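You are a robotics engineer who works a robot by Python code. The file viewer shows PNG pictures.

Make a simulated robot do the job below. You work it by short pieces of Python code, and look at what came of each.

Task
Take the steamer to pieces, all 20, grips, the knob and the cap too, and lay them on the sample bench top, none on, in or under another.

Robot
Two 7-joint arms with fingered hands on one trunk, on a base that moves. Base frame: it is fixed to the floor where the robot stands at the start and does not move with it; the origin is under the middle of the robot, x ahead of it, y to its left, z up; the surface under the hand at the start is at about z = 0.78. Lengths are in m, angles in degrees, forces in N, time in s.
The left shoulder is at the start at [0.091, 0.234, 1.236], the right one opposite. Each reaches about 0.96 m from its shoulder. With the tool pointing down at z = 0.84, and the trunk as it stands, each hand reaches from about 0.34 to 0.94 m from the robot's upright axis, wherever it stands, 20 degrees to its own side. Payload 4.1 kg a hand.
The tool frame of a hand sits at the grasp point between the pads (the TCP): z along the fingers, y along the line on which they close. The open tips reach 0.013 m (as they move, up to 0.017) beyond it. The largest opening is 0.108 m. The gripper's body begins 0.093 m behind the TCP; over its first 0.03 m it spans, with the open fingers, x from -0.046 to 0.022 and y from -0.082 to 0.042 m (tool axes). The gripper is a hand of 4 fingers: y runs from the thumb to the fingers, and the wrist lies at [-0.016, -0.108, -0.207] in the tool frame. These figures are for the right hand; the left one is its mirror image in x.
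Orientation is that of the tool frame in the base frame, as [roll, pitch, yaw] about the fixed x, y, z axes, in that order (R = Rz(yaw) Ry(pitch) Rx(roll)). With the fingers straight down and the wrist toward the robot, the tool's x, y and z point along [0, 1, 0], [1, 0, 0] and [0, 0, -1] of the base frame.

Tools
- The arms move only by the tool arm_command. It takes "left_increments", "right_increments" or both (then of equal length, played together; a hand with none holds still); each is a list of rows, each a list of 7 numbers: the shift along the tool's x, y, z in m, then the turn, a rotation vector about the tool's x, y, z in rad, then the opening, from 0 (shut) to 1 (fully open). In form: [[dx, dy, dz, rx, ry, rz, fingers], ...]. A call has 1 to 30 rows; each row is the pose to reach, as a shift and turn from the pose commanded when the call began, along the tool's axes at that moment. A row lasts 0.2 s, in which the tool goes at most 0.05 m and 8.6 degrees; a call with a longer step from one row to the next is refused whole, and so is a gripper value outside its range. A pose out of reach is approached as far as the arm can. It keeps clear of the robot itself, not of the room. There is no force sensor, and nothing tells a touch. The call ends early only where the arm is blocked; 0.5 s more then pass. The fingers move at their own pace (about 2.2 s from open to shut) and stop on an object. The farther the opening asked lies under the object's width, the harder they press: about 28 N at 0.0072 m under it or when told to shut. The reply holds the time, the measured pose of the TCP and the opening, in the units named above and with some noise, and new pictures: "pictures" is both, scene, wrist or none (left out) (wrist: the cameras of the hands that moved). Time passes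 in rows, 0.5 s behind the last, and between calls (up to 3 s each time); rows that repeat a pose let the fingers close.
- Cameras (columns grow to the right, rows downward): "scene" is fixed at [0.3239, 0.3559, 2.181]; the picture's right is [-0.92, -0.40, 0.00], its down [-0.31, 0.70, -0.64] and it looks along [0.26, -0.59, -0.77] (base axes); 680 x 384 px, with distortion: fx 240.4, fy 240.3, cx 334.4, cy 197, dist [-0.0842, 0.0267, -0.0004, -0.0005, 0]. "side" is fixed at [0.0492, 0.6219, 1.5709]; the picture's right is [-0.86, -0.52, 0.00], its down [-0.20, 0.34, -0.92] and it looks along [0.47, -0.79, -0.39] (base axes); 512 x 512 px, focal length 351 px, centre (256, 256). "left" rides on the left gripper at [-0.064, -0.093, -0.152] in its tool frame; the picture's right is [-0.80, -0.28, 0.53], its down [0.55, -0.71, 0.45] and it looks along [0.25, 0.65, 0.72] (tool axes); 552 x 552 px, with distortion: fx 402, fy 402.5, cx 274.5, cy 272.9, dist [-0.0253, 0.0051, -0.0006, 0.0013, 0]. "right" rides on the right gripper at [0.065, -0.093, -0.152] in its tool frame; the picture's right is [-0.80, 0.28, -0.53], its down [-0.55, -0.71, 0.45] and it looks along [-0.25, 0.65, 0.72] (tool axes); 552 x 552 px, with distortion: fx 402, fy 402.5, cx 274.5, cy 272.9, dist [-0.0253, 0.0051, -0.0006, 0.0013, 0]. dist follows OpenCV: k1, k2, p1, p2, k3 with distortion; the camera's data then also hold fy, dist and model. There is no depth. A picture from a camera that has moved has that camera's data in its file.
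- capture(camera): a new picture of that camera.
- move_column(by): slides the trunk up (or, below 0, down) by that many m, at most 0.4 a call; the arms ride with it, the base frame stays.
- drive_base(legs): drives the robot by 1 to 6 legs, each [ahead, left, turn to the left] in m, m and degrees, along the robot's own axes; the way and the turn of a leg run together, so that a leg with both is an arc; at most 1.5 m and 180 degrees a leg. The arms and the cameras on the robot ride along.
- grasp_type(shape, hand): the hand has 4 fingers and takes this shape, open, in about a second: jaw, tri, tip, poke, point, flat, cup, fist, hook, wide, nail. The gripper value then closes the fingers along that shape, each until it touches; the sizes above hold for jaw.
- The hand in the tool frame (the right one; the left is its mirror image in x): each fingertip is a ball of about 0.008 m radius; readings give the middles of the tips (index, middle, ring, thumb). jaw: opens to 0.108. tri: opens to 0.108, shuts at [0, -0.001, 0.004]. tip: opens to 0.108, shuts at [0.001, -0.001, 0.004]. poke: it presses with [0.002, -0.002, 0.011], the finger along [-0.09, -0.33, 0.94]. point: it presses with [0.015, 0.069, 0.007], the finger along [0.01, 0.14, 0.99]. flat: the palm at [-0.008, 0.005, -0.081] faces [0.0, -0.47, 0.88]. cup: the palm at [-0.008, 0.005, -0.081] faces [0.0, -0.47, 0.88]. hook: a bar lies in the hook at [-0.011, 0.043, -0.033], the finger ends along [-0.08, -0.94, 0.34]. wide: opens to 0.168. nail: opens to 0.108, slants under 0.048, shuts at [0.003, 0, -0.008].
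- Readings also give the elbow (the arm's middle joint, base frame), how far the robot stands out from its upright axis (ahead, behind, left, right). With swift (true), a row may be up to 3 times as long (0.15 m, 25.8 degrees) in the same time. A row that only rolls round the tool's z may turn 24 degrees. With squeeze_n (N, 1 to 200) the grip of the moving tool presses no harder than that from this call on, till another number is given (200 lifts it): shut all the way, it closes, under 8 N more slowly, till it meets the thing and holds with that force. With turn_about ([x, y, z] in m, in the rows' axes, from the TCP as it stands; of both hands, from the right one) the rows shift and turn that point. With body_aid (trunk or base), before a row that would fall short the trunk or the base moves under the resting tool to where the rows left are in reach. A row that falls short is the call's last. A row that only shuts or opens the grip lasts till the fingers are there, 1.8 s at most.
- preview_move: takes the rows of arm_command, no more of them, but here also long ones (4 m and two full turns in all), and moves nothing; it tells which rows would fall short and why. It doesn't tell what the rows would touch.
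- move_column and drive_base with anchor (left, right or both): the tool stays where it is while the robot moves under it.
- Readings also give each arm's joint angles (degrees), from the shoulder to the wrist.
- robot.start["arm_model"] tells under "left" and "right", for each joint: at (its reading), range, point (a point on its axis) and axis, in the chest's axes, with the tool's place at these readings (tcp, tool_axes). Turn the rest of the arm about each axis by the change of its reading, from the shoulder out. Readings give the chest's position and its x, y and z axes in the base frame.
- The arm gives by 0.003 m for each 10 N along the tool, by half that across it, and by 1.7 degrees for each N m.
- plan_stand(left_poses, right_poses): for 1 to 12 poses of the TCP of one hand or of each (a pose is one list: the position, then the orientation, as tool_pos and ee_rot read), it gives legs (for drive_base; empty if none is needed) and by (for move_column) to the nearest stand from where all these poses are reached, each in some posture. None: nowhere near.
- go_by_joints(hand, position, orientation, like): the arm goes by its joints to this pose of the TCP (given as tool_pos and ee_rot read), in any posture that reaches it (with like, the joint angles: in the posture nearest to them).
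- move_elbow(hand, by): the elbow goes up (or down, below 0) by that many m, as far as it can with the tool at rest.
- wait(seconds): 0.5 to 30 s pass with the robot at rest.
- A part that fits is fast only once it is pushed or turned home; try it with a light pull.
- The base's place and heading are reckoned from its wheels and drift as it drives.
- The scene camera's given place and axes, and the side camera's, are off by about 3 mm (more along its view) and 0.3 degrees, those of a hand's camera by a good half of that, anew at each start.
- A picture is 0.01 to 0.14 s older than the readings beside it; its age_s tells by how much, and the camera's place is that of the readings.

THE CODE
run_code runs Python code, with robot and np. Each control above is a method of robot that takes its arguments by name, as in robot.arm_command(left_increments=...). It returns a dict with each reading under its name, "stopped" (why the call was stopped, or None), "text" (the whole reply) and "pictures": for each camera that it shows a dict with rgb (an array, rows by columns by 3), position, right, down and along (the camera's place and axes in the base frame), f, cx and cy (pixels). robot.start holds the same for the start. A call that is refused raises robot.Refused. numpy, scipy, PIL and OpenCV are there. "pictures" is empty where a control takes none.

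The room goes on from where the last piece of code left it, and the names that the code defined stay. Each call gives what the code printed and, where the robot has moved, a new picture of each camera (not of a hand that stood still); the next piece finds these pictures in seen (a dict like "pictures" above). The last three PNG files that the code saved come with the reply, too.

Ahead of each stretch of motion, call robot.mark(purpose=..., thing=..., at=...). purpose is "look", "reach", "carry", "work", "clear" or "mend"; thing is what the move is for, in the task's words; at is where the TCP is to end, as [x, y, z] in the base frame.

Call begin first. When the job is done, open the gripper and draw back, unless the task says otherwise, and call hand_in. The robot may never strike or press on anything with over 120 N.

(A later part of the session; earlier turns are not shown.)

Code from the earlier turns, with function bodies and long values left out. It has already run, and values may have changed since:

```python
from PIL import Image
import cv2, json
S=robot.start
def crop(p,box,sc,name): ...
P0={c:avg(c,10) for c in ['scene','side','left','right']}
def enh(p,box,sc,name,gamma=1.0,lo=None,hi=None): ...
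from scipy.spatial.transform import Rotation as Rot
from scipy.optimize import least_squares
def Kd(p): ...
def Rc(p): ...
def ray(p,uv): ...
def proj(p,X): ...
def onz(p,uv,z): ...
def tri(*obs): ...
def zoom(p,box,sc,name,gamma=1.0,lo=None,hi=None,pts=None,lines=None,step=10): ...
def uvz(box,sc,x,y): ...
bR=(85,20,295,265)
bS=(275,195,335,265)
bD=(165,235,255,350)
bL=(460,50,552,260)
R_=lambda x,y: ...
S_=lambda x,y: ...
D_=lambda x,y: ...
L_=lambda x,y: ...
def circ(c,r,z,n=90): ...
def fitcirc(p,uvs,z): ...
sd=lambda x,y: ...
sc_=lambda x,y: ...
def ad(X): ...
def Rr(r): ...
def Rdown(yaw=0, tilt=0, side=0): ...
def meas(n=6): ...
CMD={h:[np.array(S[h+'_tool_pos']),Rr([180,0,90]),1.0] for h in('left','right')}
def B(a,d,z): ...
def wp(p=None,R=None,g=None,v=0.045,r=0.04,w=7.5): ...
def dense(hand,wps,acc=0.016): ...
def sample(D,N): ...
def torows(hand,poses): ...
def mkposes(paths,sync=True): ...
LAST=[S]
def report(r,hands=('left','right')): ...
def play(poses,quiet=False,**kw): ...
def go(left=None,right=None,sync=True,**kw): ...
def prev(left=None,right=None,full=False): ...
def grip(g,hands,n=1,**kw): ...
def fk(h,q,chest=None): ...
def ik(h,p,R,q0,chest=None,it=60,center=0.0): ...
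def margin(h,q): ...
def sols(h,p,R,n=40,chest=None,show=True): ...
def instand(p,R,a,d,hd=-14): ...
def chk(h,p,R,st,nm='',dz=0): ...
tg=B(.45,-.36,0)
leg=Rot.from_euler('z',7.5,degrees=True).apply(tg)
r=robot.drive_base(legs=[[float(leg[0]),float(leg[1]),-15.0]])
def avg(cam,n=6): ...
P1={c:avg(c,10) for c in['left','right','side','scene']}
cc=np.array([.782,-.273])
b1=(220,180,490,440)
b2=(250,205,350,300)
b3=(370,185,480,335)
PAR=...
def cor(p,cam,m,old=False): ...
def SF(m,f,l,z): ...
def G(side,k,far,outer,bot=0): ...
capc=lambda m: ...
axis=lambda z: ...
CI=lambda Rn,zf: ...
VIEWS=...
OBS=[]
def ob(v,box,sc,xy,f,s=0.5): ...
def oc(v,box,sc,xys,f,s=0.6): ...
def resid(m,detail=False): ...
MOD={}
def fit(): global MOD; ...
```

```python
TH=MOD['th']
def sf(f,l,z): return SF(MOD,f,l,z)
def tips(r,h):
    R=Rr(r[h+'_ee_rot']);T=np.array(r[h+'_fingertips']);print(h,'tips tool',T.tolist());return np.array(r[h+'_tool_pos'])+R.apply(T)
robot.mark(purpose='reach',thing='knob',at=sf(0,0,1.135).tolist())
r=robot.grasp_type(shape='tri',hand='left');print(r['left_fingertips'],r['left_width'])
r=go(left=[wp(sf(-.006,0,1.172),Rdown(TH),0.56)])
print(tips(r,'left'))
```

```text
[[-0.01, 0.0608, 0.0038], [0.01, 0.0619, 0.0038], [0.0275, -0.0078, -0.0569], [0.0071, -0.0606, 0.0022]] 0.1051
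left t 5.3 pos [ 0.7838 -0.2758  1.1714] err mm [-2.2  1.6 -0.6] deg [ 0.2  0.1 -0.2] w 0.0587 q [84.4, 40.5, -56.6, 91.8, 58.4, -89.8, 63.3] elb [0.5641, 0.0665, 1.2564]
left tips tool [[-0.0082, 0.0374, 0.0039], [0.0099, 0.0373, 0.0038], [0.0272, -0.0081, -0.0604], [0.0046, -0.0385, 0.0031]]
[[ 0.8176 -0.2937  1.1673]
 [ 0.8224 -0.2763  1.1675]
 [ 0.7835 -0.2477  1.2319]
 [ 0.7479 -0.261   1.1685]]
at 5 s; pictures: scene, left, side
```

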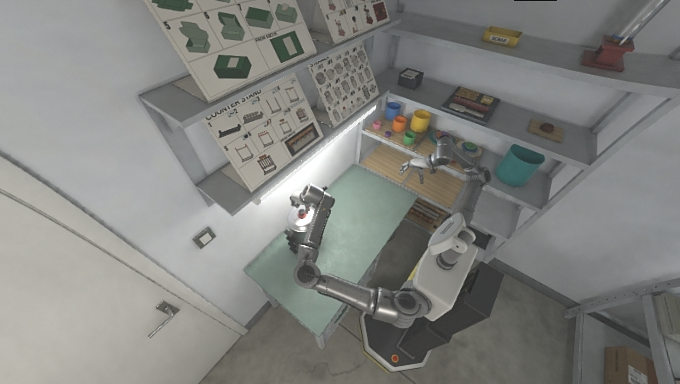

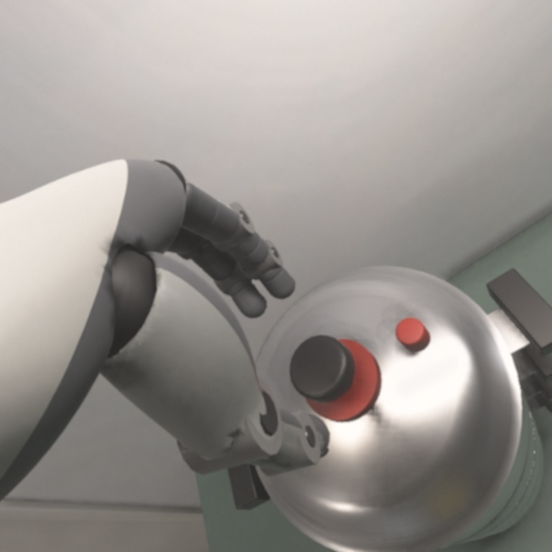

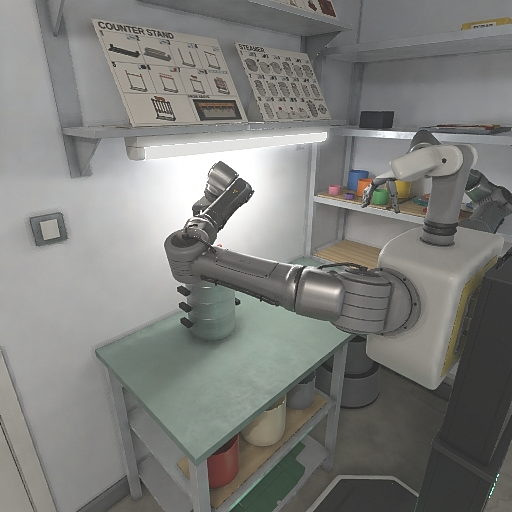

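```python
def camtool(r,h):
    p=r['pictures'][h];R=Rr(r[h+'_ee_rot']);return R.inv().apply(np.array(p['position'])-r[h+'_tool_pos']),R.inv()*Rot.from_matrix(Rc(p).T)
CT={h:camtool(S,h) for h in('left','right')};print(CT['left'][0],CT['right'][0])
def tcp_of(p,h):
    R=Rot.from_matrix(Rc(p).T)*CT[h][1].inv();return np.array(p['position'])-R.apply(CT[h][0]),R
def look(h,n=8):
    p=avg(h,n);t,R=tcp_of(p,h);print(h,'tcp',t,'err mm',np.round((t-CMD[h][0])*1e3,1),'deg',np.round((R*CMD[h][1].inv()).as_rotvec(degrees=True),2));return p
def gripbox(side,k,m=None):
    m=m or MOD;c=lambda f,o,b:G(side,k,f,o,b)(m)
    return [np.array([c(0,0,0),c(1,0,0),c(1,1,0),c(0,1,0),c(0,0,0),c(0,0,1),c(0,1,1),c(0,1,0)])]
def model_lines(m=None):
    m=m or MOD;c=(m['cx'],m['cy'])
    return [circ(c,m['Rl'],m['zl']),circ(c,m['kR'],m['kz']),circ(c,m['cR'],m['cz']),circ(capc(m),m['capR'],m['capz'])]+gripbox(1,0)+gripbox(-1,0)
L2=look('left');VIEWS['L2']=(L2,'left',False)
zoom(cor(L2,'left',MOD),(220,250,552,552),3.2,'a.png',0.8,step=20,lines=model_lines())
b4=(280,305,440,430);zoom(L2,b4,7,'b.png',0.7)
b5=(470,255,552,420);zoom(L2,b5,6,'c.png',0.7)
```

```text
[-0.0635 -0.0936 -0.1503] [ 0.0659 -0.0924 -0.1503]
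left tcp [ 0.7852 -0.2777  1.1753] err mm [-0.8 -0.3  3.3] deg [ 0.34  0.16 -0.15]
at 5 s; pictures: a.png, b.png, c.png
```

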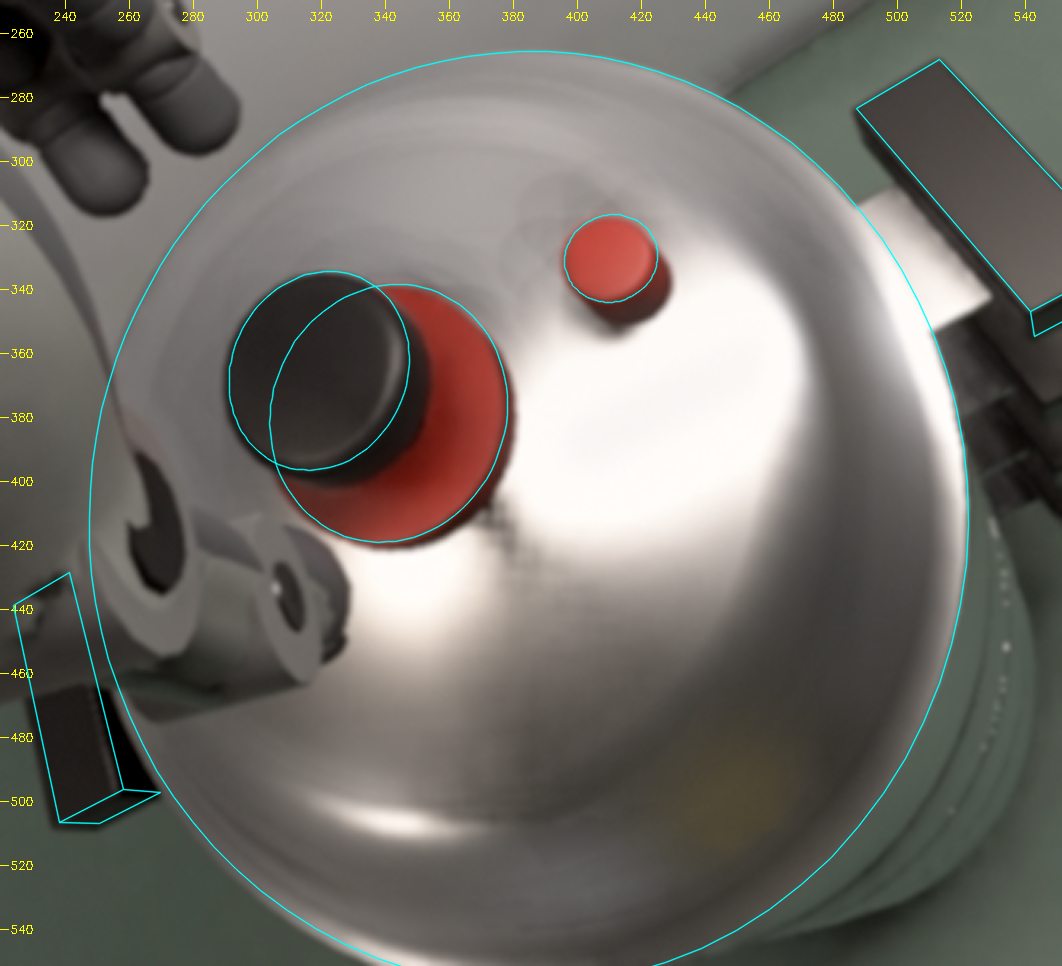

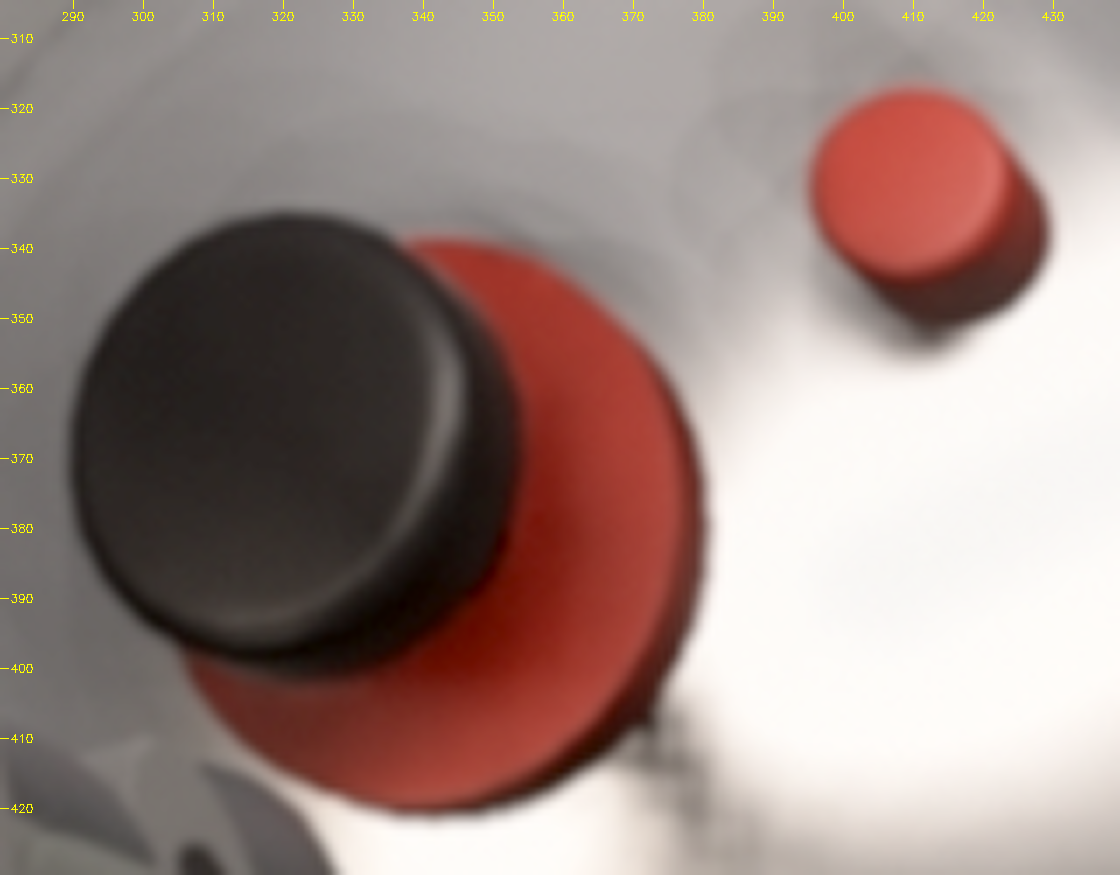

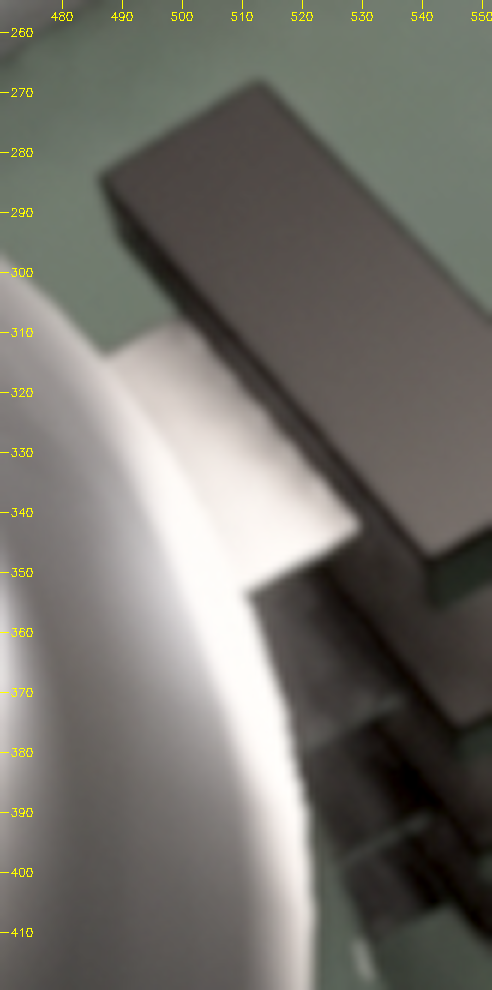

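```python
CT['left']=(np.array([-.064,-.093,-.152]),CT['left'][1]);CT['right']=(np.array([.065,-.093,-.152]),CT['right'][1])
print(np.array([robot.capture(camera='left')['pictures']['left']['position'] for i in range(4)]))
r=go(left=[wp(sf(.0005,-.001,1.1305),v=.02)])
r=grip(0,'left',squeeze_n=12);print(tips(r,'left'))
Lg=look('left',4)
robot.mark(purpose='work',thing='knob',at=sf(0,0,1.143).tolist())
r=go(left=[wp(sf(.0005,-.001,1.143),v=.005)])
Lh=look('left',4)
zoom(Lg,(220,250,552,552),3,'a.png',0.8,step=20);zoom(cor(Lh,'left',MOD),(220,250,552,552),3,'b.png',0.8,step=20,lines=model_lines())
```

```text
[[ 0.6784 -0.3147  1.3257]
 [ 0.6784 -0.3147  1.3257]
 [ 0.6784 -0.3147  1.3257]
 [ 0.6784 -0.3147  1.3257]]
left t 6.5 pos [ 0.7904 -0.2794  1.1299] err mm [-1.6  0.7 -0.6] deg [ 0.2  0.1 -0.2] w 0.0587 q [80.9, 39.6, -58.0, 91.8, 55.1, -87.0, 63.9] elb [0.5605, 0.0671, 1.2344]
left t 8.6 pos [ 0.7903 -0.2793  1.1304] err mm [-1.7  0.8 -0.1] deg [ 0.2  0.1 -0.2] w 0.0273 q [80.9, 39.6, -58.0, 91.8, 55.1, -87.0, 63.8] elb [0.5605, 0.0671, 1.2344]
left tips tool [[-0.009, 0.0196, 0.0036], [0.0092, 0.0212, 0.0042], [0.0276, -0.0073, -0.0636], [0.0021, -0.0249, 0.003]]
[[ 0.8067 -0.2932  1.1267]
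 [ 0.8132 -0.2761  1.1262]
 [ 0.7908 -0.251   1.1941]
 [ 0.7669 -0.2706  1.1275]]
left tcp [ 0.791  -0.2792  1.132 ] err mm [-1.   0.8  1.5] deg [ 0.31  0.11 -0.16]
left t 9.7 pos [ 0.7909 -0.2789  1.1436] err mm [-1.1  1.2  0.6] deg [ 0.3  0.1 -0.1] w 0.0227 q [82.0, 39.6, -57.4, 91.1, 56.0, -87.8, 63.2] elb [0.5629, 0.0677, 1.2427]
left tcp [ 0.7903 -0.2792  1.1443] err mm [-1.7  0.8  1.3] deg [ 0.34  0.2  -0.16]
at 10 s; pictures: scene, left, side, a.png, b.png
```

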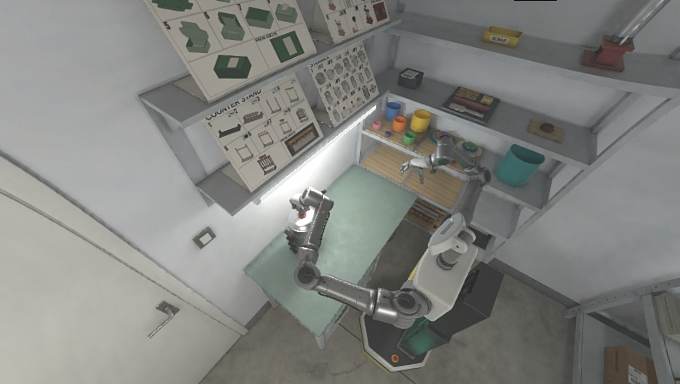

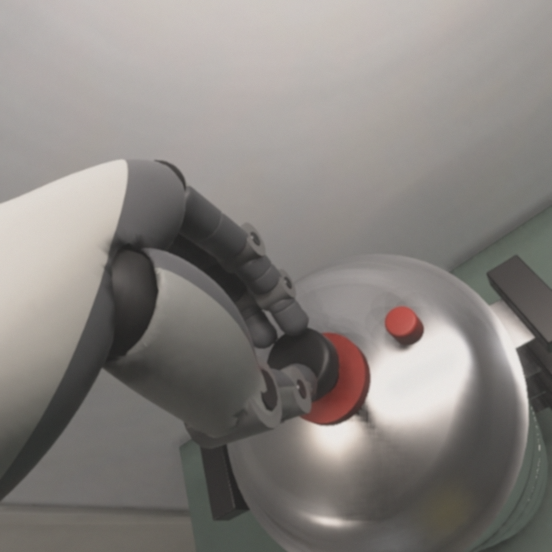

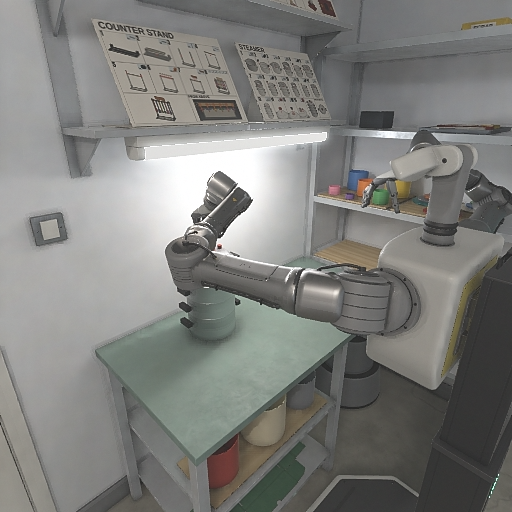

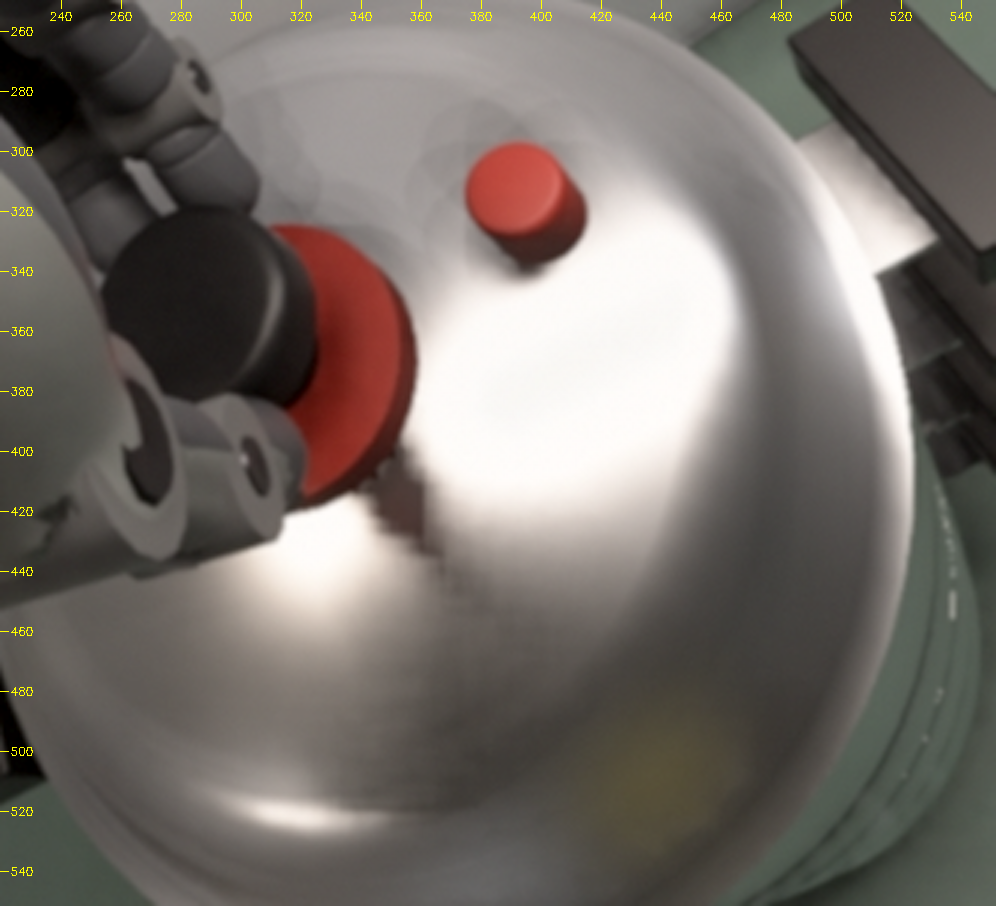

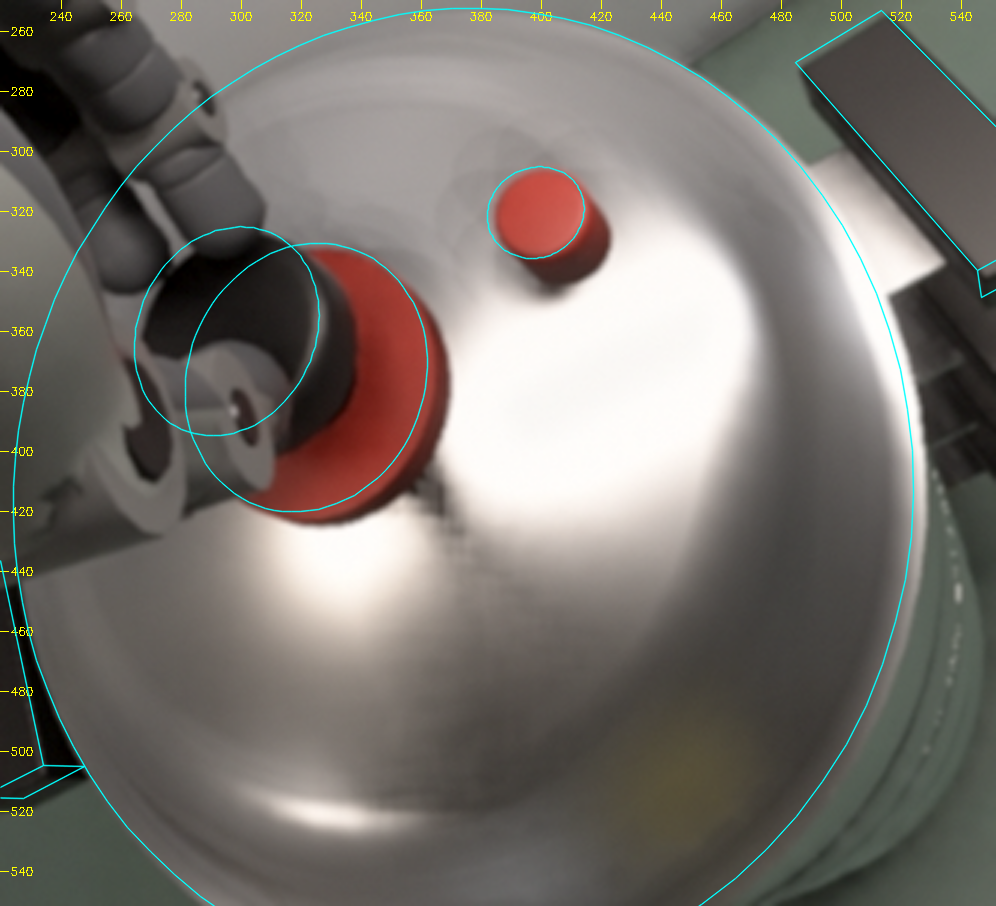

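```python
zoom(cor(Lg,'left',MOD),(220,230,552,552),3,'a.png',0.8,step=20,lines=model_lines())
D2=avg('side',8);S2=avg('scene',8)
def pair(ps,box,sc,name,g=.8):
    ims=[cv2.resize(p['rgb'][box[1]:box[3],box[0]:box[2]],None,fx=sc,fy=sc,interpolation=cv2.INTER_CUBIC) for p in ps]
    a=np.hstack(ims).astype(float);a=((a-a.min())/(a.max()-a.min()))**g*255;Image.fromarray(a.astype(np.uint8)).save(name)
pair([P0['side'],P1['side'],D2],(170,235,250,345),6,'b.png')
pair([P0['scene'],P1['scene'],S2],(278,195,328,260),9,'c.png')
```

```text
at 10 s; pictures: a.png, b.png, c.png
```

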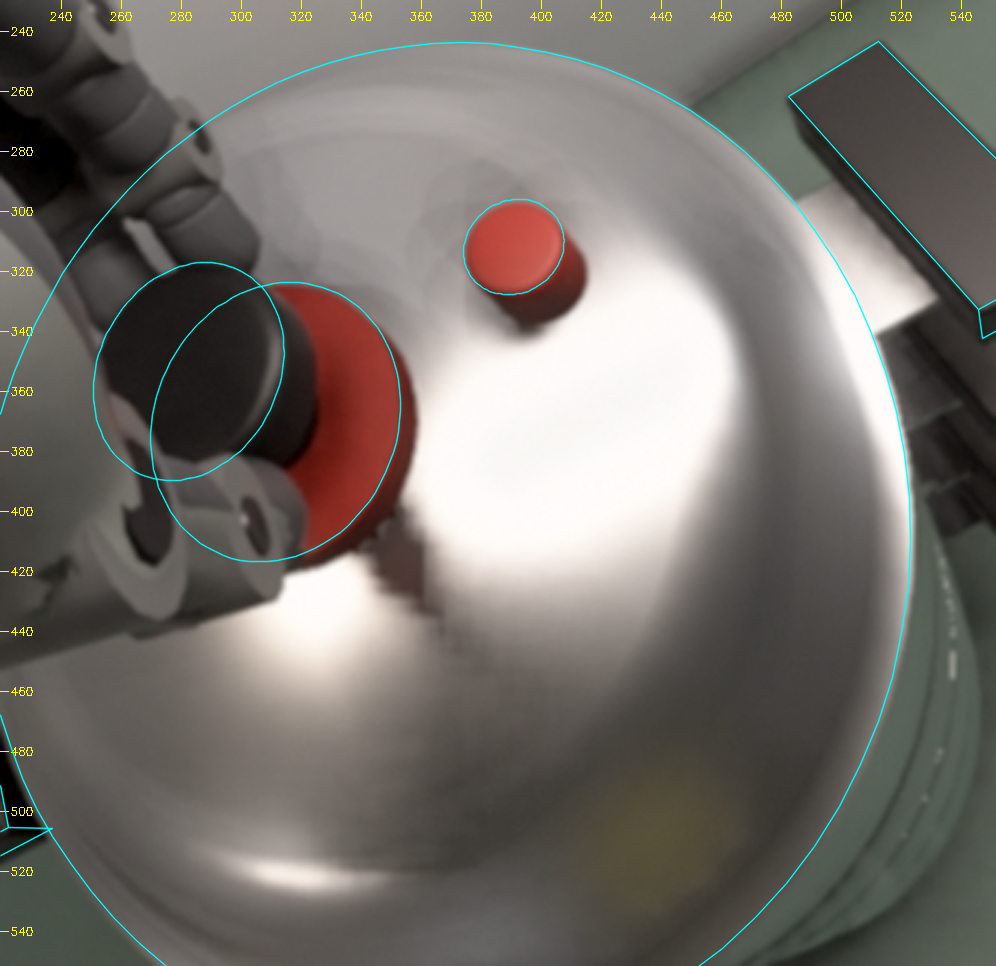

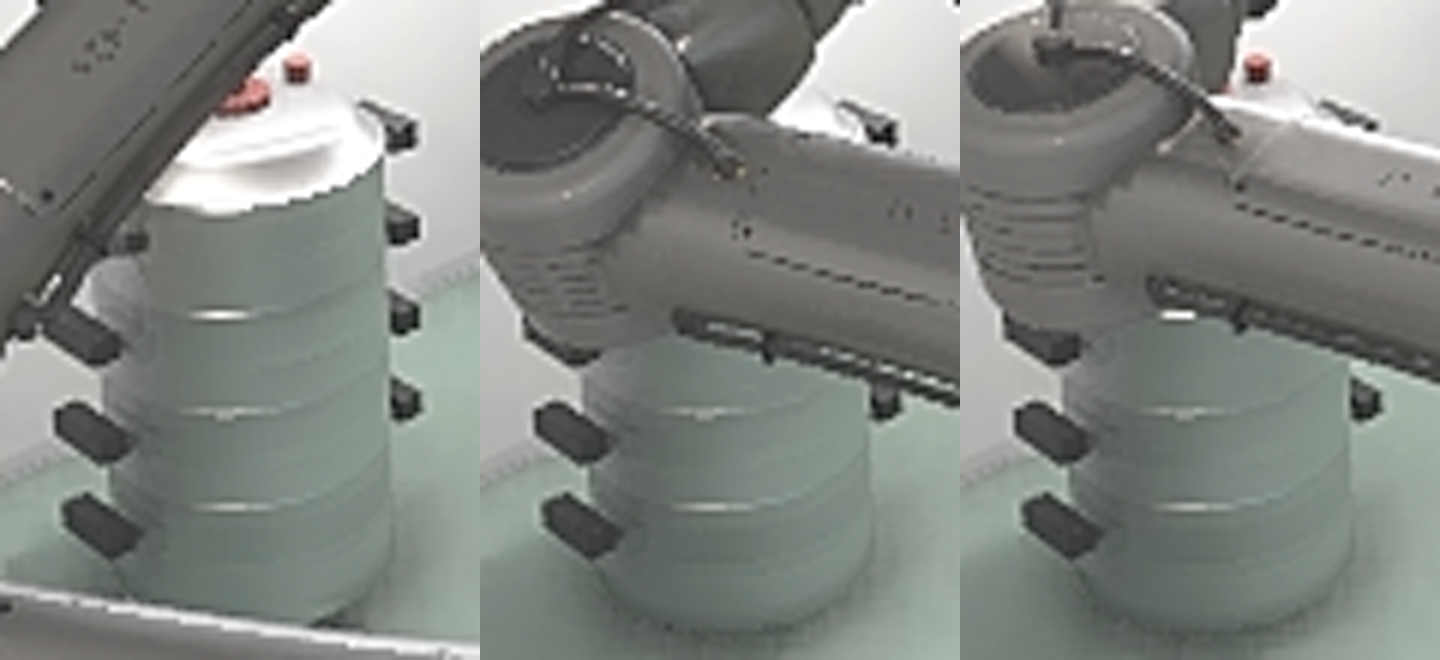

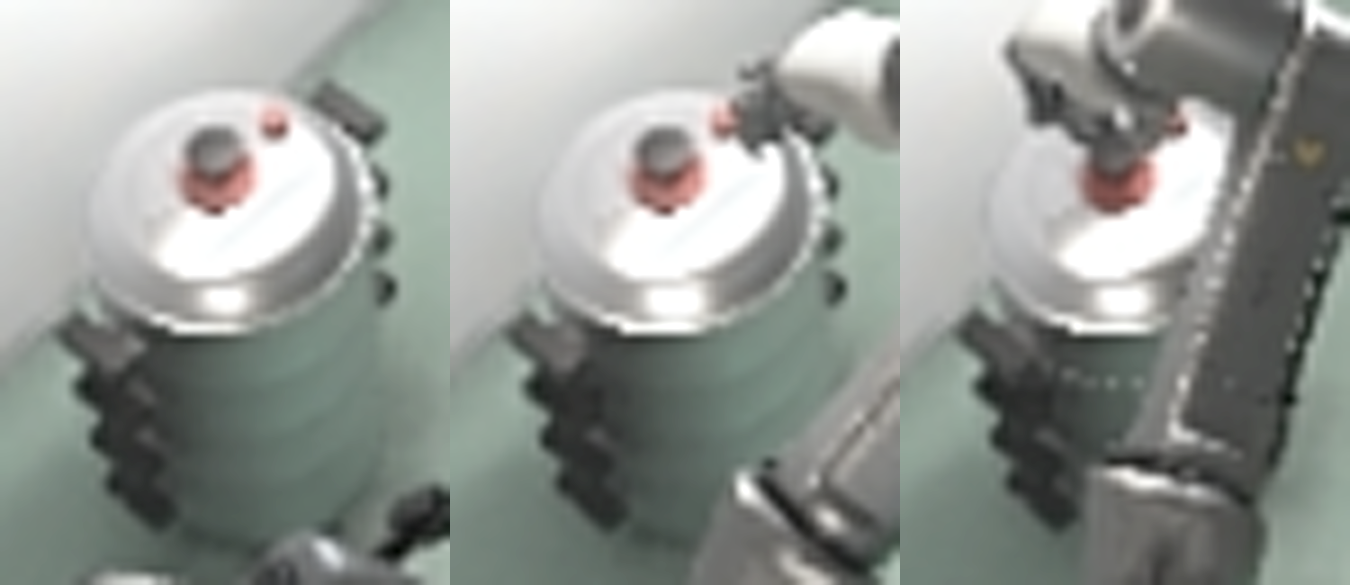

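```python
sd=lambda x,y:(cor(P0['side'],'side',MOD),uvz((228,35),10,x,y)); sc_=lambda x,y:(cor(P0['scene'],'scene',MOD),uvz((300,35),10,x,y))
SH=[]
for n,o in dict(TL=(sd(68,72),sc_(78,305)),BL=(sd(362,868),sc_(345,922)),BR=(sd(1030,842),sc_(795,595)),TR=(sd(793,190),sc_(620,62))).items():
    X,e=tri(*o);SH.append(X);print(n,X,e,ad(X))
SH=np.array(SH)
def campose(h,p,R,ref=None):
    q=dict(ref or P1[h]);q['position']=np.array(p)+R.apply(CT[h][0]);q['right'],q['down'],q['along']=(R*CT[h][1]).as_matrix().T;return q
q0=np.array(LAST[0]['right_joint angles'])
for a,d,z,yaw,tilt in[(.80,.20,1.40,-35,55),(.80,.22,1.45,-35,50),(.78,.22,1.40,-45,55),(.75,.25,1.35,-45,55)]:
    p=B(a,d,z);R=Rdown(yaw,tilt);c=campose('right',p,R)
    print((a,d,z,yaw,tilt),'cam',ad(c['position']),'dist',np.linalg.norm(c['position']-SH.mean(0)).round(2),np.round(proj(c,SH)).tolist())
    _=sols('right',p,R,n=20)
```

```text
TL [ 0.8425 -0.5526  1.779 ] [0.0022, 0.0022] [0.6299 0.5255 1.779 ]
BL [ 0.7136 -0.5354  1.5241] [0.0014, 0.0014] [0.6444 0.3963 1.5241]
BR [ 0.61   -0.9318  1.5246] [0.0016, 0.0016] [1.054  0.3918 1.5246]
TR [ 0.7396 -0.9416  1.7778] [0.0017, 0.0017] [1.0322 0.5198 1.7778]
(0.8, 0.2, 1.4, -35, 55) cam [0.6752 0.0572 1.411 ] dist 0.5 [[190.0, -163.0], [65.0, -5.0], [374.0, 286.0], [388.0, 121.0]]
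right [ 146.   94. -108.  132. -138.   80.  -94.] m 12 elb [ 0.03 -0.74  1.45] wr [ 0.29 -0.52  1.43]
right [ 102.   95.  -56.  132. -138.   87. -104.] m 12 elb [ 0.07 -0.77  1.39] wr [ 0.29 -0.52  1.43]
right [ 128.   96.  -87.  132. -138.   83.  -98.] m 12 elb [ 0.05 -0.75  1.43] wr [ 0.29 -0.52  1.43]
right [  77.   -4.   25.  132.  -33. -102.  -23.] m 12 elb [ 0.43 -0.41  1.15] wr [ 0.29 -0.52  1.43]
right [-17. 126.  35. 139.  28. -76. 108.] m 5 elb [ 0.01 -0.72  1.45] wr [ 0.29 -0.52  1.43]
right [ 75.  90. -47. 143.  24. -94.  86.] m 1 elb [ 0.1  -0.78  1.33] wr [ 0.29 -0.52  1.43]
right [ 89. -17.  64. 144. 156.  94. 122.] m 0 elb [ 0.43 -0.32  1.19] wr [ 0.29 -0.52  1.43]
(0.8, 0.22, 1.45, -35, 50) cam [0.6758 0.0787 1.4765] dist 0.45 [[181.0, -187.0], [26.0, 28.0], [377.0, 311.0], [403.0, 124.0]]
right [ 143.   92. -100.  119. -128.   77. -105.] m 25 elb [ 0.05 -0.73  1.46] wr [ 0.31 -0.53  1.5 ]
right [ 123.   92.  -76.  119. -129.   82. -110.] m 25 elb [ 0.07 -0.75  1.43] wr [ 0.31 -0.53  1.5 ]
right [-17. 129.  43. 129.  43. -71.  98.] m 15 elb [ 0.02 -0.71  1.47] wr [ 0.31 -0.53  1.5 ]
right [ 97. -11.  42. 120. -44. -95. -36.] m 12 elb [ 0.43 -0.34  1.26] wr [ 0.31 -0.53  1.5 ]
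right [  74.   74.  -28.  133.   31. -104.   67.] m 11 elb [ 0.19 -0.77  1.29] wr [ 0.31 -0.53  1.5 ]
right [ 95.  90. -59. 135.  37. -91.  83.] m 9 elb [ 0.1  -0.77  1.38] wr [ 0.31 -0.53  1.5 ]
right [105. -17.  70. 135. 142.  89. 117.] m 6 elb [ 0.42 -0.29  1.28] wr [ 0.31 -0.53  1.5 ]
right [  80.   11.   16.  122.  -25. -112.   -8.] m 3 elb [ 0.43 -0.49  1.19] wr [ 0.31 -0.53  1.5 ]
(0.78, 0.22, 1.4, -45, 55) cam [0.6323 0.1009 1.411 ] dist 0.48 [[185.0, -241.0], [61.0, -44.0], [354.0, 275.0], [367.0, 105.0]]
right [ 72.  -4.  14. 125. -45. -95. -11.] m 19 elb [ 0.42 -0.41  1.11] wr [ 0.33 -0.47  1.43]
right [ 133.   83.  -95.  127. -139.   97.  -90.] m 17 elb [ 0.11 -0.72  1.47] wr [ 0.33 -0.47  1.43]
right [ 106.   84.  -83.  140.   26. -106.   98.] m 4 elb [ 0.14 -0.75  1.4 ] wr [ 0.33 -0.47  1.43]
right [ 76. -15.  42. 141. 144.  87. 140.] m 3 elb [ 0.42 -0.35  1.12] wr [ 0.33 -0.47  1.43]
(0.75, 0.25, 1.35, -45, 55) cam [0.6023 0.1309 1.361 ] dist 0.5 [[258.0, -253.0], [171.0, -68.0], [401.0, 261.0], [406.0, 95.0]]
right [ 60.  -2.   3. 124. -45. -92.   2.] m 20 elb [ 0.39 -0.43  1.05] wr [ 0.37 -0.45  1.38]
right [ 131.   74. -102.  127. -143.   99.  -79.] m 16 elb [ 0.16 -0.69  1.49] wr [ 0.37 -0.45  1.38]
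right [ 104.   76.  -89.  138.   20. -109.  104.] m 6 elb [ 0.19 -0.74  1.39] wr [ 0.37 -0.45  1.38]
right [ 63. -16.  32. 139. 144.  82. 151.] m 5 elb [ 0.39 -0.35  1.05] wr [ 0.37 -0.45  1.38]
right [  58.   29.    4.  136.  162.  112. -167.] m 2 elb [ 0.34 -0.63  1.09] wr [ 0.37 -0.45  1.38]
at 10 s; pictures: none, as the robot has not moved
```

```python
from scipy.optimize import minimize
res=[]
for a in(.72,.8,.88):
 for d in(.16,.22):
  for z in(1.42,1.5,1.56):
   for yaw in(-50,-35,-20):
    for tilt in(65,75,85):
     for side in(-20,0,20,40):
        p=B(a,d,z);R=Rdown(yaw,tilt,side);c=campose('right',p,R);uv=proj(c,SH)
        g=np.array([SH[0]*(1-s)*(1-t)+SH[3]*s*(1-t)+SH[1]*(1-s)*t+SH[2]*s*t for s in np.linspace(0,1,5) for t in np.linspace(0,1,4)]);guv=proj(c,g)
        if (guv<5).any() or (guv>547).any(): continue
        occ=((guv[:,0]>262)&(guv[:,1]>160+np.clip(362-guv[:,0],0,100)*.7))|((guv[:,0]>200)&(guv[:,1]>380))
        if occ.sum()>1: continue
        q,e,pts=ik('right',p,R,[60,40,-20,115,10,-70,40],it=80,center=.3)
        if e<1e-3: res.append((round(cv2.contourArea(uv.astype(np.float32))**.5),a,d,z,yaw,tilt,side,round(margin('right',q)),np.round(q),int(occ.sum())))
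for x in sorted(res,key=lambda x:-x[0])[:25]: print(x)
```

```text
(172, 0.72, 0.16, 1.42, -50, 85, 0, 9, array([ 53.,   6., -14., 135., -58., -77.,  10.]), 1)
(172, 0.72, 0.16, 1.42, -35, 85, -20, 12, array([ 53.,   5., -15., 132., -63., -77.,   9.]), 1)
(161, 0.72, 0.22, 1.42, -35, 85, -20, 21, array([ 53.,   9., -14., 123., -62., -73.,  20.]), 1)
at 10 s; pictures: none, as the robot has not moved
```

```python
mask=np.zeros((552,552),np.uint8)
cv2.fillPoly(mask,[np.array([(552,205),(420,157),(370,163),(355,185),(300,208),(262,250),(275,275),(315,300),(290,350),(262,415),(225,445),(200,500),(205,533),(240,535),(295,475),(360,465),(440,385),(500,490),(552,550)])],1)
g=np.array([SH[0]*(1-s)*(1-t)+SH[3]*s*(1-t)+SH[1]*(1-s)*t+SH[2]*s*t for s in np.linspace(0,1,7) for t in np.linspace(0.1,1,5)])
HP=np.array([[0,.07,.012],[-.04,.07,.012],[0,-.065,.012],[0,.06,-.08],[.065,-.093,-.152],[-.016,-.108,-.207]])
rs=np.random.RandomState(1);res=[]
for i in range(60000):
    a,d,z=rs.uniform([.72,.05,1.35],[1.05,.3,1.7]);yaw,tilt,side=rs.uniform([-70,30,-50],[20,100,60])
    p=B(a,d,z);R=Rdown(yaw,tilt,side);hp=np.array([ad(x) for x in p+R.apply(HP)])
    if hp[:,1].max()>.31 or hp[:,0].max()>1.08: continue
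    c=campose('right',p,R)
    if ((g-c['position'])@c['along']).min()<.1: continue
    guv=proj(c,g)
    if (guv<3).any() or (guv>548).any(): continue
    if mask[guv[:,1].astype(int),guv[:,0].astype(int)].sum()>1: continue
    res.append((round(cv2.contourArea(proj(c,SH).astype(np.float32))**.5),a,d,z,yaw,tilt,side))
res.sort(key=lambda x:-x[0]);print(len(res));n=0
for x in res[:150]:
    p=B(*x[1:4]);R=Rdown(*x[4:]);q,e,pts=ik('right',p,R,[60,40,-20,115,10,-70,40],it=80,center=.3)
    if e<1e-3 and margin('right',q)>8:
        print(np.round(x,2),np.round(q),round(margin('right',q)),'elb',np.round(ad(pts[3]),2));n+=1
        if n>18: break
```

```text
122
[236.     0.88   0.05   1.69  19.67  35.31 -46.73] [128.  94. -47. 105.  81. -90.   5.] 25 elb [ 1.01 -0.21  1.44]
[233.     0.9    0.21   1.38 -30.21  48.18  58.05] [ 23.  60.  34. 118.  85. -52.  36.] 26 elb [ 1.02 -0.16  1.07]
[233.     0.91   0.06   1.46 -42.1   31.41  53.79] [ -1.  80.  67. 128.  90. -69.  69.] 16 elb [ 1.07 -0.29  1.18]
[232.     0.82   0.05   1.64  10.06  35.76 -49.24] [133.  93. -57. 122.  72. -97.  23.] 18 elb [ 1.   -0.21  1.45]
[231.     0.79   0.25   1.36 -50.72  51.77  58.55] [ 30.  54.   5. 134.  22. -56.  74.] 10 elb [ 0.99 -0.11  1.05]
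[229.     0.93   0.05   1.42 -37.06  33.39  48.97] [ -4.  76.  68. 129.  93. -69.  59.] 15 elb [ 1.07 -0.3   1.16]
[228.     0.73   0.19   1.51 -21.32  65.8  -29.86] [ 81.  -3.   6. 121. -50. -91. -21.] 20 elb [0.58 0.09 1.18]
[226.     0.93   0.2    1.38 -29.33  47.53  56.6 ] [ 22.  61.  38. 114.  90. -56.  30.] 30 elb [ 1.03 -0.17  1.08]
[217.     0.93   0.15   1.39 -37.02  48.07  52.12] [  9.  65.  46. 127.  77. -54.  46.] 17 elb [ 1.04 -0.23  1.08]
[215.     0.93   0.1    1.38 -37.5   38.44  59.48] [  4.  65.  55. 128.  89. -59.  51.] 16 elb [ 1.05 -0.26  1.08]
[214.     0.97   0.14   1.38 -28.56  49.35  42.45] [  8.  66.  50. 121.  87. -58.  31.] 23 elb [ 1.05 -0.24  1.09]
[211.     0.92   0.22   1.37 -23.47  54.17  56.21] [ 26.  55.  38. 111.  96. -57.  17.] 33 elb [ 1.01 -0.14  1.05]
[211.     0.93   0.24   1.35 -14.18  57.44  41.05] [ 25.  57.  35. 109.  95. -55.   8.] 35 elb [ 1.01 -0.14  1.07]
[210.     0.94   0.06   1.43 -37.88  36.51  58.56] [  2.  72.  65. 126.  95. -65.  56.] 18 elb [ 1.06 -0.28  1.13]
[210.     0.95   0.11   1.36 -30.58  49.59  38.67] [  1.  65.  54. 130.  80. -57.  38.] 14 elb [ 1.05 -0.28  1.08]
[207.     0.98   0.12   1.38 -24.9   53.18  30.44] [  2.  66.  55. 125.  83. -57.  28.] 19 elb [ 1.05 -0.27  1.09]
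[202.     0.73   0.17   1.47 -27.95  70.69 -19.81] [ 73.  -3.   1. 131. -49. -91. -15.] 13 elb [0.59 0.08 1.12]
[202.     0.87   0.06   1.36 -25.38  42.81  53.51] [  1.  62.  60. 136.  98. -59.  46.] 8 elb [ 1.04 -0.28  1.07]
[199.     0.94   0.08   1.38 -44.46  47.62  55.25] [ -1.  62.  58. 136.  76. -56.  53.] 8 elb [ 1.04 -0.29  1.06]
at 10 s; pictures: none, as the robot has not moved
```

```python
pL=B(.90,.20,1.385);RL=Rdown(-30.2,48,58)
qL,e,pts=ik('right',pL,RL,[23,60,34,118,85,-52,36]);print(qL,e,np.round(proj(campose('right',pL,RL),SH)))
def jpath(h,q0,q1,n=11):
    for t in np.linspace(0,1,n):
        q=np.array(q0)*(1-t)+np.array(q1)*t;p,R,pts,_=fk(h,q)
        print(round(t,1),'tcp',np.round(ad(p),2),'fing',np.round(ad(p+R@[0,.07,0]),2),'cam',np.round(ad(p+R@CT[h][0]),2),'wr',np.round(ad(pts[5]),2),'elb',np.round(ad(pts[3]),2))
jpath('right',LAST[0]['right_joint angles'],qL)
print(RL.as_euler('xyz',degrees=True))
```

```text
[ 21.7049  60.529   35.7076 118.9962  85.5632 -52.9928  36.3335] 8.619466283816112e-07 [[130.  64.]
 [ 80. 211.]
 [481. 161.]
 [413.   4.]]
0.0 tcp [0.86 0.02 1.24] fing [0.86 0.09 1.24] cam [ 0.79 -0.07  1.39] wr [ 0.87 -0.09  1.45] elb [ 1.07 -0.28  1.27]
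0.1 tcp [0.77 0.01 1.29] fing [0.77 0.08 1.29] cam [ 0.79 -0.08  1.46] wr [ 0.89 -0.1   1.46] elb [ 1.07 -0.28  1.25]
0.2 tcp [ 0.71 -0.01  1.39] fing [0.71 0.06 1.38] cam [ 0.83 -0.09  1.52] wr [ 0.91 -0.11  1.46] elb [ 1.07 -0.27  1.22]
0.3 tcp [ 0.71 -0.04  1.5 ] fing [0.7  0.03 1.47] cam [ 0.89 -0.08  1.55] wr [ 0.93 -0.11  1.47] elb [ 1.07 -0.26  1.2 ]
0.4 tcp [ 0.77 -0.04  1.59] fing [0.74 0.01 1.56] cam [ 0.96 -0.06  1.55] wr [ 0.96 -0.11  1.47] elb [ 1.07 -0.25  1.18]
0.5 tcp [ 0.86 -0.02  1.64] fing [0.8  0.01 1.62] cam [ 1.   -0.02  1.51] wr [ 0.99 -0.11  1.46] elb [ 1.07 -0.24  1.16]
0.6 tcp [0.95 0.03 1.64] fing [0.88 0.04 1.65] cam [1.01 0.01 1.46] wr [ 1.01 -0.09  1.45] elb [ 1.06 -0.23  1.14]
0.7 tcp [1.   0.1  1.59] fing [0.95 0.09 1.64] cam [0.99 0.02 1.42] wr [ 1.03 -0.07  1.43] elb [ 1.06 -0.22  1.12]
0.8 tcp [1.01 0.16 1.52] fing [0.98 0.16 1.59] cam [0.97 0.02 1.4 ] wr [ 1.04 -0.05  1.41] elb [ 1.05 -0.2   1.11]
0.9 tcp [0.97 0.2  1.45] fing [0.97 0.21 1.52] cam [0.95 0.01 1.4 ] wr [ 1.04 -0.02  1.39] elb [ 1.04 -0.19  1.09]
1.0 tcp [0.9  0.2  1.39] fing [0.91 0.24 1.44] cam [0.94 0.02 1.41] wr [1.04 0.01 1.37] elb [ 1.03 -0.17  1.08]
[115.5077 -34.5729 109.7414]
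at 10 s; pictures: none, as the robot has not moved
```

```python
robot.mark(purpose='look',thing='steamer sheet, for how the knob is fixed',at=pL.tolist())
try:
    r=robot.go_by_joints(hand='right',position=pL.tolist(),orientation=RL.as_euler('xyz',degrees=True).tolist(),like=qL.tolist());LAST[0]=r
    CMD['right']=[pL,RL,1.0];report(r)
    RS=avg('right',12)
    sz=(1260,870);dst=np.float32([[0,0],[0,sz[1]],[sz[0],sz[1]],[sz[0],0]])
    zoom(RS,(50,0,510,240),3,'a.png',1,step=40)
except robot.Refused as e: print(e)
```

```text
it found no way there; nothing moved
at 10 s; pictures: scene, side
```

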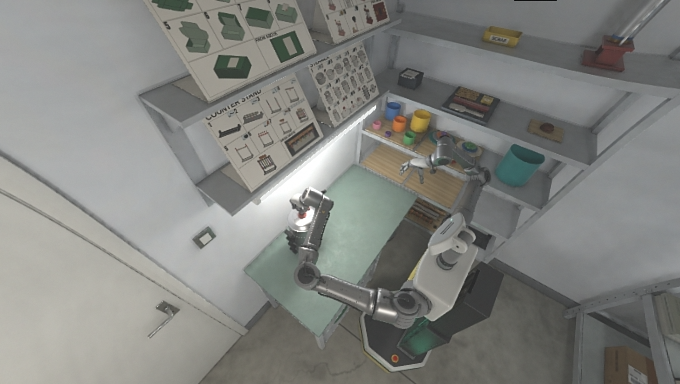

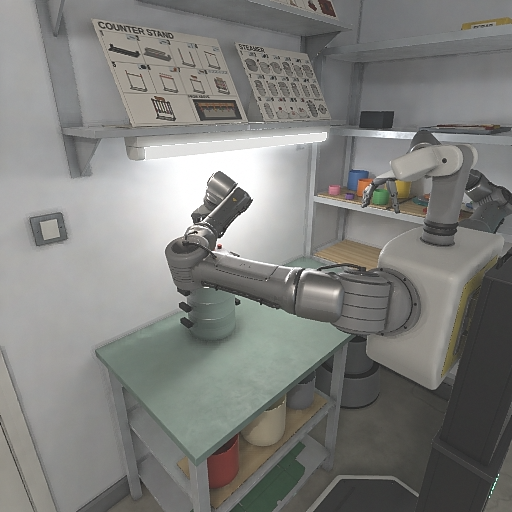

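```python
_=prev(right=[wp(pL,RL)])
def dev(h,q0,q1):
    P=np.array([fk(h,np.array(q0)*(1-t)+np.array(q1)*t)[0] for t in np.linspace(0,1,21)]);d=P[-1]-P[0];t=np.clip((P-P[0])@d/(d@d),0,1)
    return np.linalg.norm(P-P[0]-t[:,None]*d,axis=1).max().round(3),(P[:,2].min()-min(P[0,2],P[-1,2])).round(3),np.array([ad(x) for x in P]).max(0).round(2)
q0=np.array(LAST[0]['right_joint angles'])
print('direct',dev('right',q0,qL))
qL1,e,_=ik('right',pL,RL,q0);print(qL1,e)
for nm,p,R in[('t0',sf(-.03,-.14,1.16),Rdown(TH)),('t30',sf(-.03,-.14,1.16),Rdown(TH,30)),('rad',sf(0,-.14,1.16),Rdown(TH+60,10)),('rad90',sf(0,-.14,1.16),Rdown(TH+90,20))]:
    for q,pts in sols('right',p,R,n=25,show=False):
        if margin('right',q)>15 and q[5]<0 and abs(q[4])<120: print(nm,np.round(q),dev('right',qL1,q))
```

```text
12 rows: every row is in reach
right fingertips at the last pose, as now bent (base frame): [[0.496, -0.747, 1.435], [0.502, -0.762, 1.425], [0.504, -0.778, 1.416], [0.428, -0.719, 1.336]]
direct (np.float64(0.339), np.float64(0.0), array([1.01, 0.2 , 1.65]))
[  23.1352   62.0623   32.7472   95.7098  -77.5912   52.3794 -171.003 ] 3.6505633125201744e-07
t0 [ 95.  43. -75.  96.  66. -80.  76.] (np.float64(0.261), np.float64(0.0), array([0.9 , 0.47, 1.58]))
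t30 [ 65.  32. -49. 109.  11. -91.  68.] (np.float64(0.174), np.float64(0.0), array([0.9 , 0.43, 1.52]))
t30 [ 87.  47. -81. 112.  25. -80.  96.] (np.float64(0.23), np.float64(0.0), array([0.9 , 0.41, 1.55]))
t30 [ 55.  13. -29. 105.  -5. -93.  43.] (np.float64(0.158), np.float64(0.0), array([0.91, 0.43, 1.5 ]))
rad [ 78.  41. -46.  82.  87. -66.  -6.] (np.float64(0.263), np.float64(0.0), array([0.93, 0.53, 1.56]))
rad90 [ 79.  31. -30.  55. 107. -84. -51.] (np.float64(0.334), np.float64(-0.004), array([1.06, 0.58, 1.54]))
at 10 s; pictures: scene, side
```

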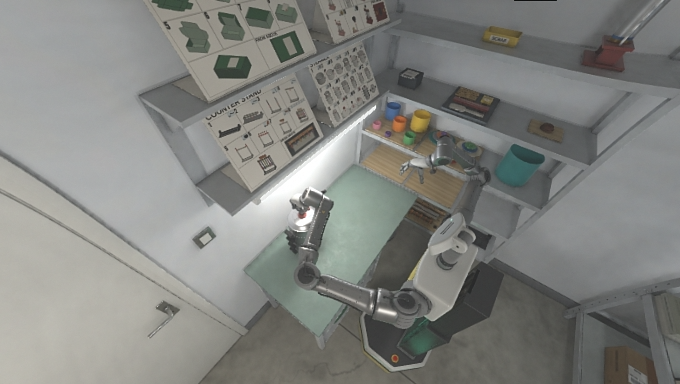

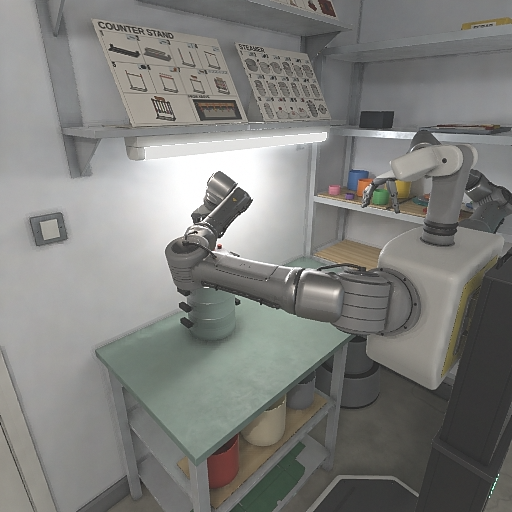

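```python
r=go(right=[wp(pL,RL)])
RS=avg('right',12)
zoom(RS,(50,0,510,240),3,'a.png',1,step=40)
def rect(p,s0,s1,t0,t1,w,name):
    h=int(w*(t1-t0)*.285/((s1-s0)*.405));s,t=np.meshgrid(np.linspace(s0,s1,w),np.linspace(t0,t1,h));s=s[...,None];t=t[...,None]
    X=SH[0]*(1-s)*(1-t)+SH[3]*s*(1-t)+SH[1]*(1-s)*t+SH[2]*s*t;uv=proj(p,X.reshape(-1,3)).reshape(h,w,2).astype(np.float32)
    a=cv2.remap(p['rgb'],uv[...,0],uv[...,1],cv2.INTER_CUBIC).astype(float);l,hh=np.percentile(a,[.5,99]);Image.fromarray((np.clip((a-l)/(hh-l),0,1)*255).astype(np.uint8)).save(name)
rect(RS,-.03,1.03,-.03,1.05,1400,'b.png')
```

```text
right t 13.4 pos [ 0.4606 -0.7357  1.3866] err mm [-0.6 -0.3  1.6] deg [ 0.1  0.  -0. ] w 0.1076 q [23.0, 62.2, 33.7, 96.6, -78.1, 52.9, -169.8] elb [0.0753, -0.7728, 1.0875]
at 13 s; pictures: scene, right, side, a.png, b.png
```

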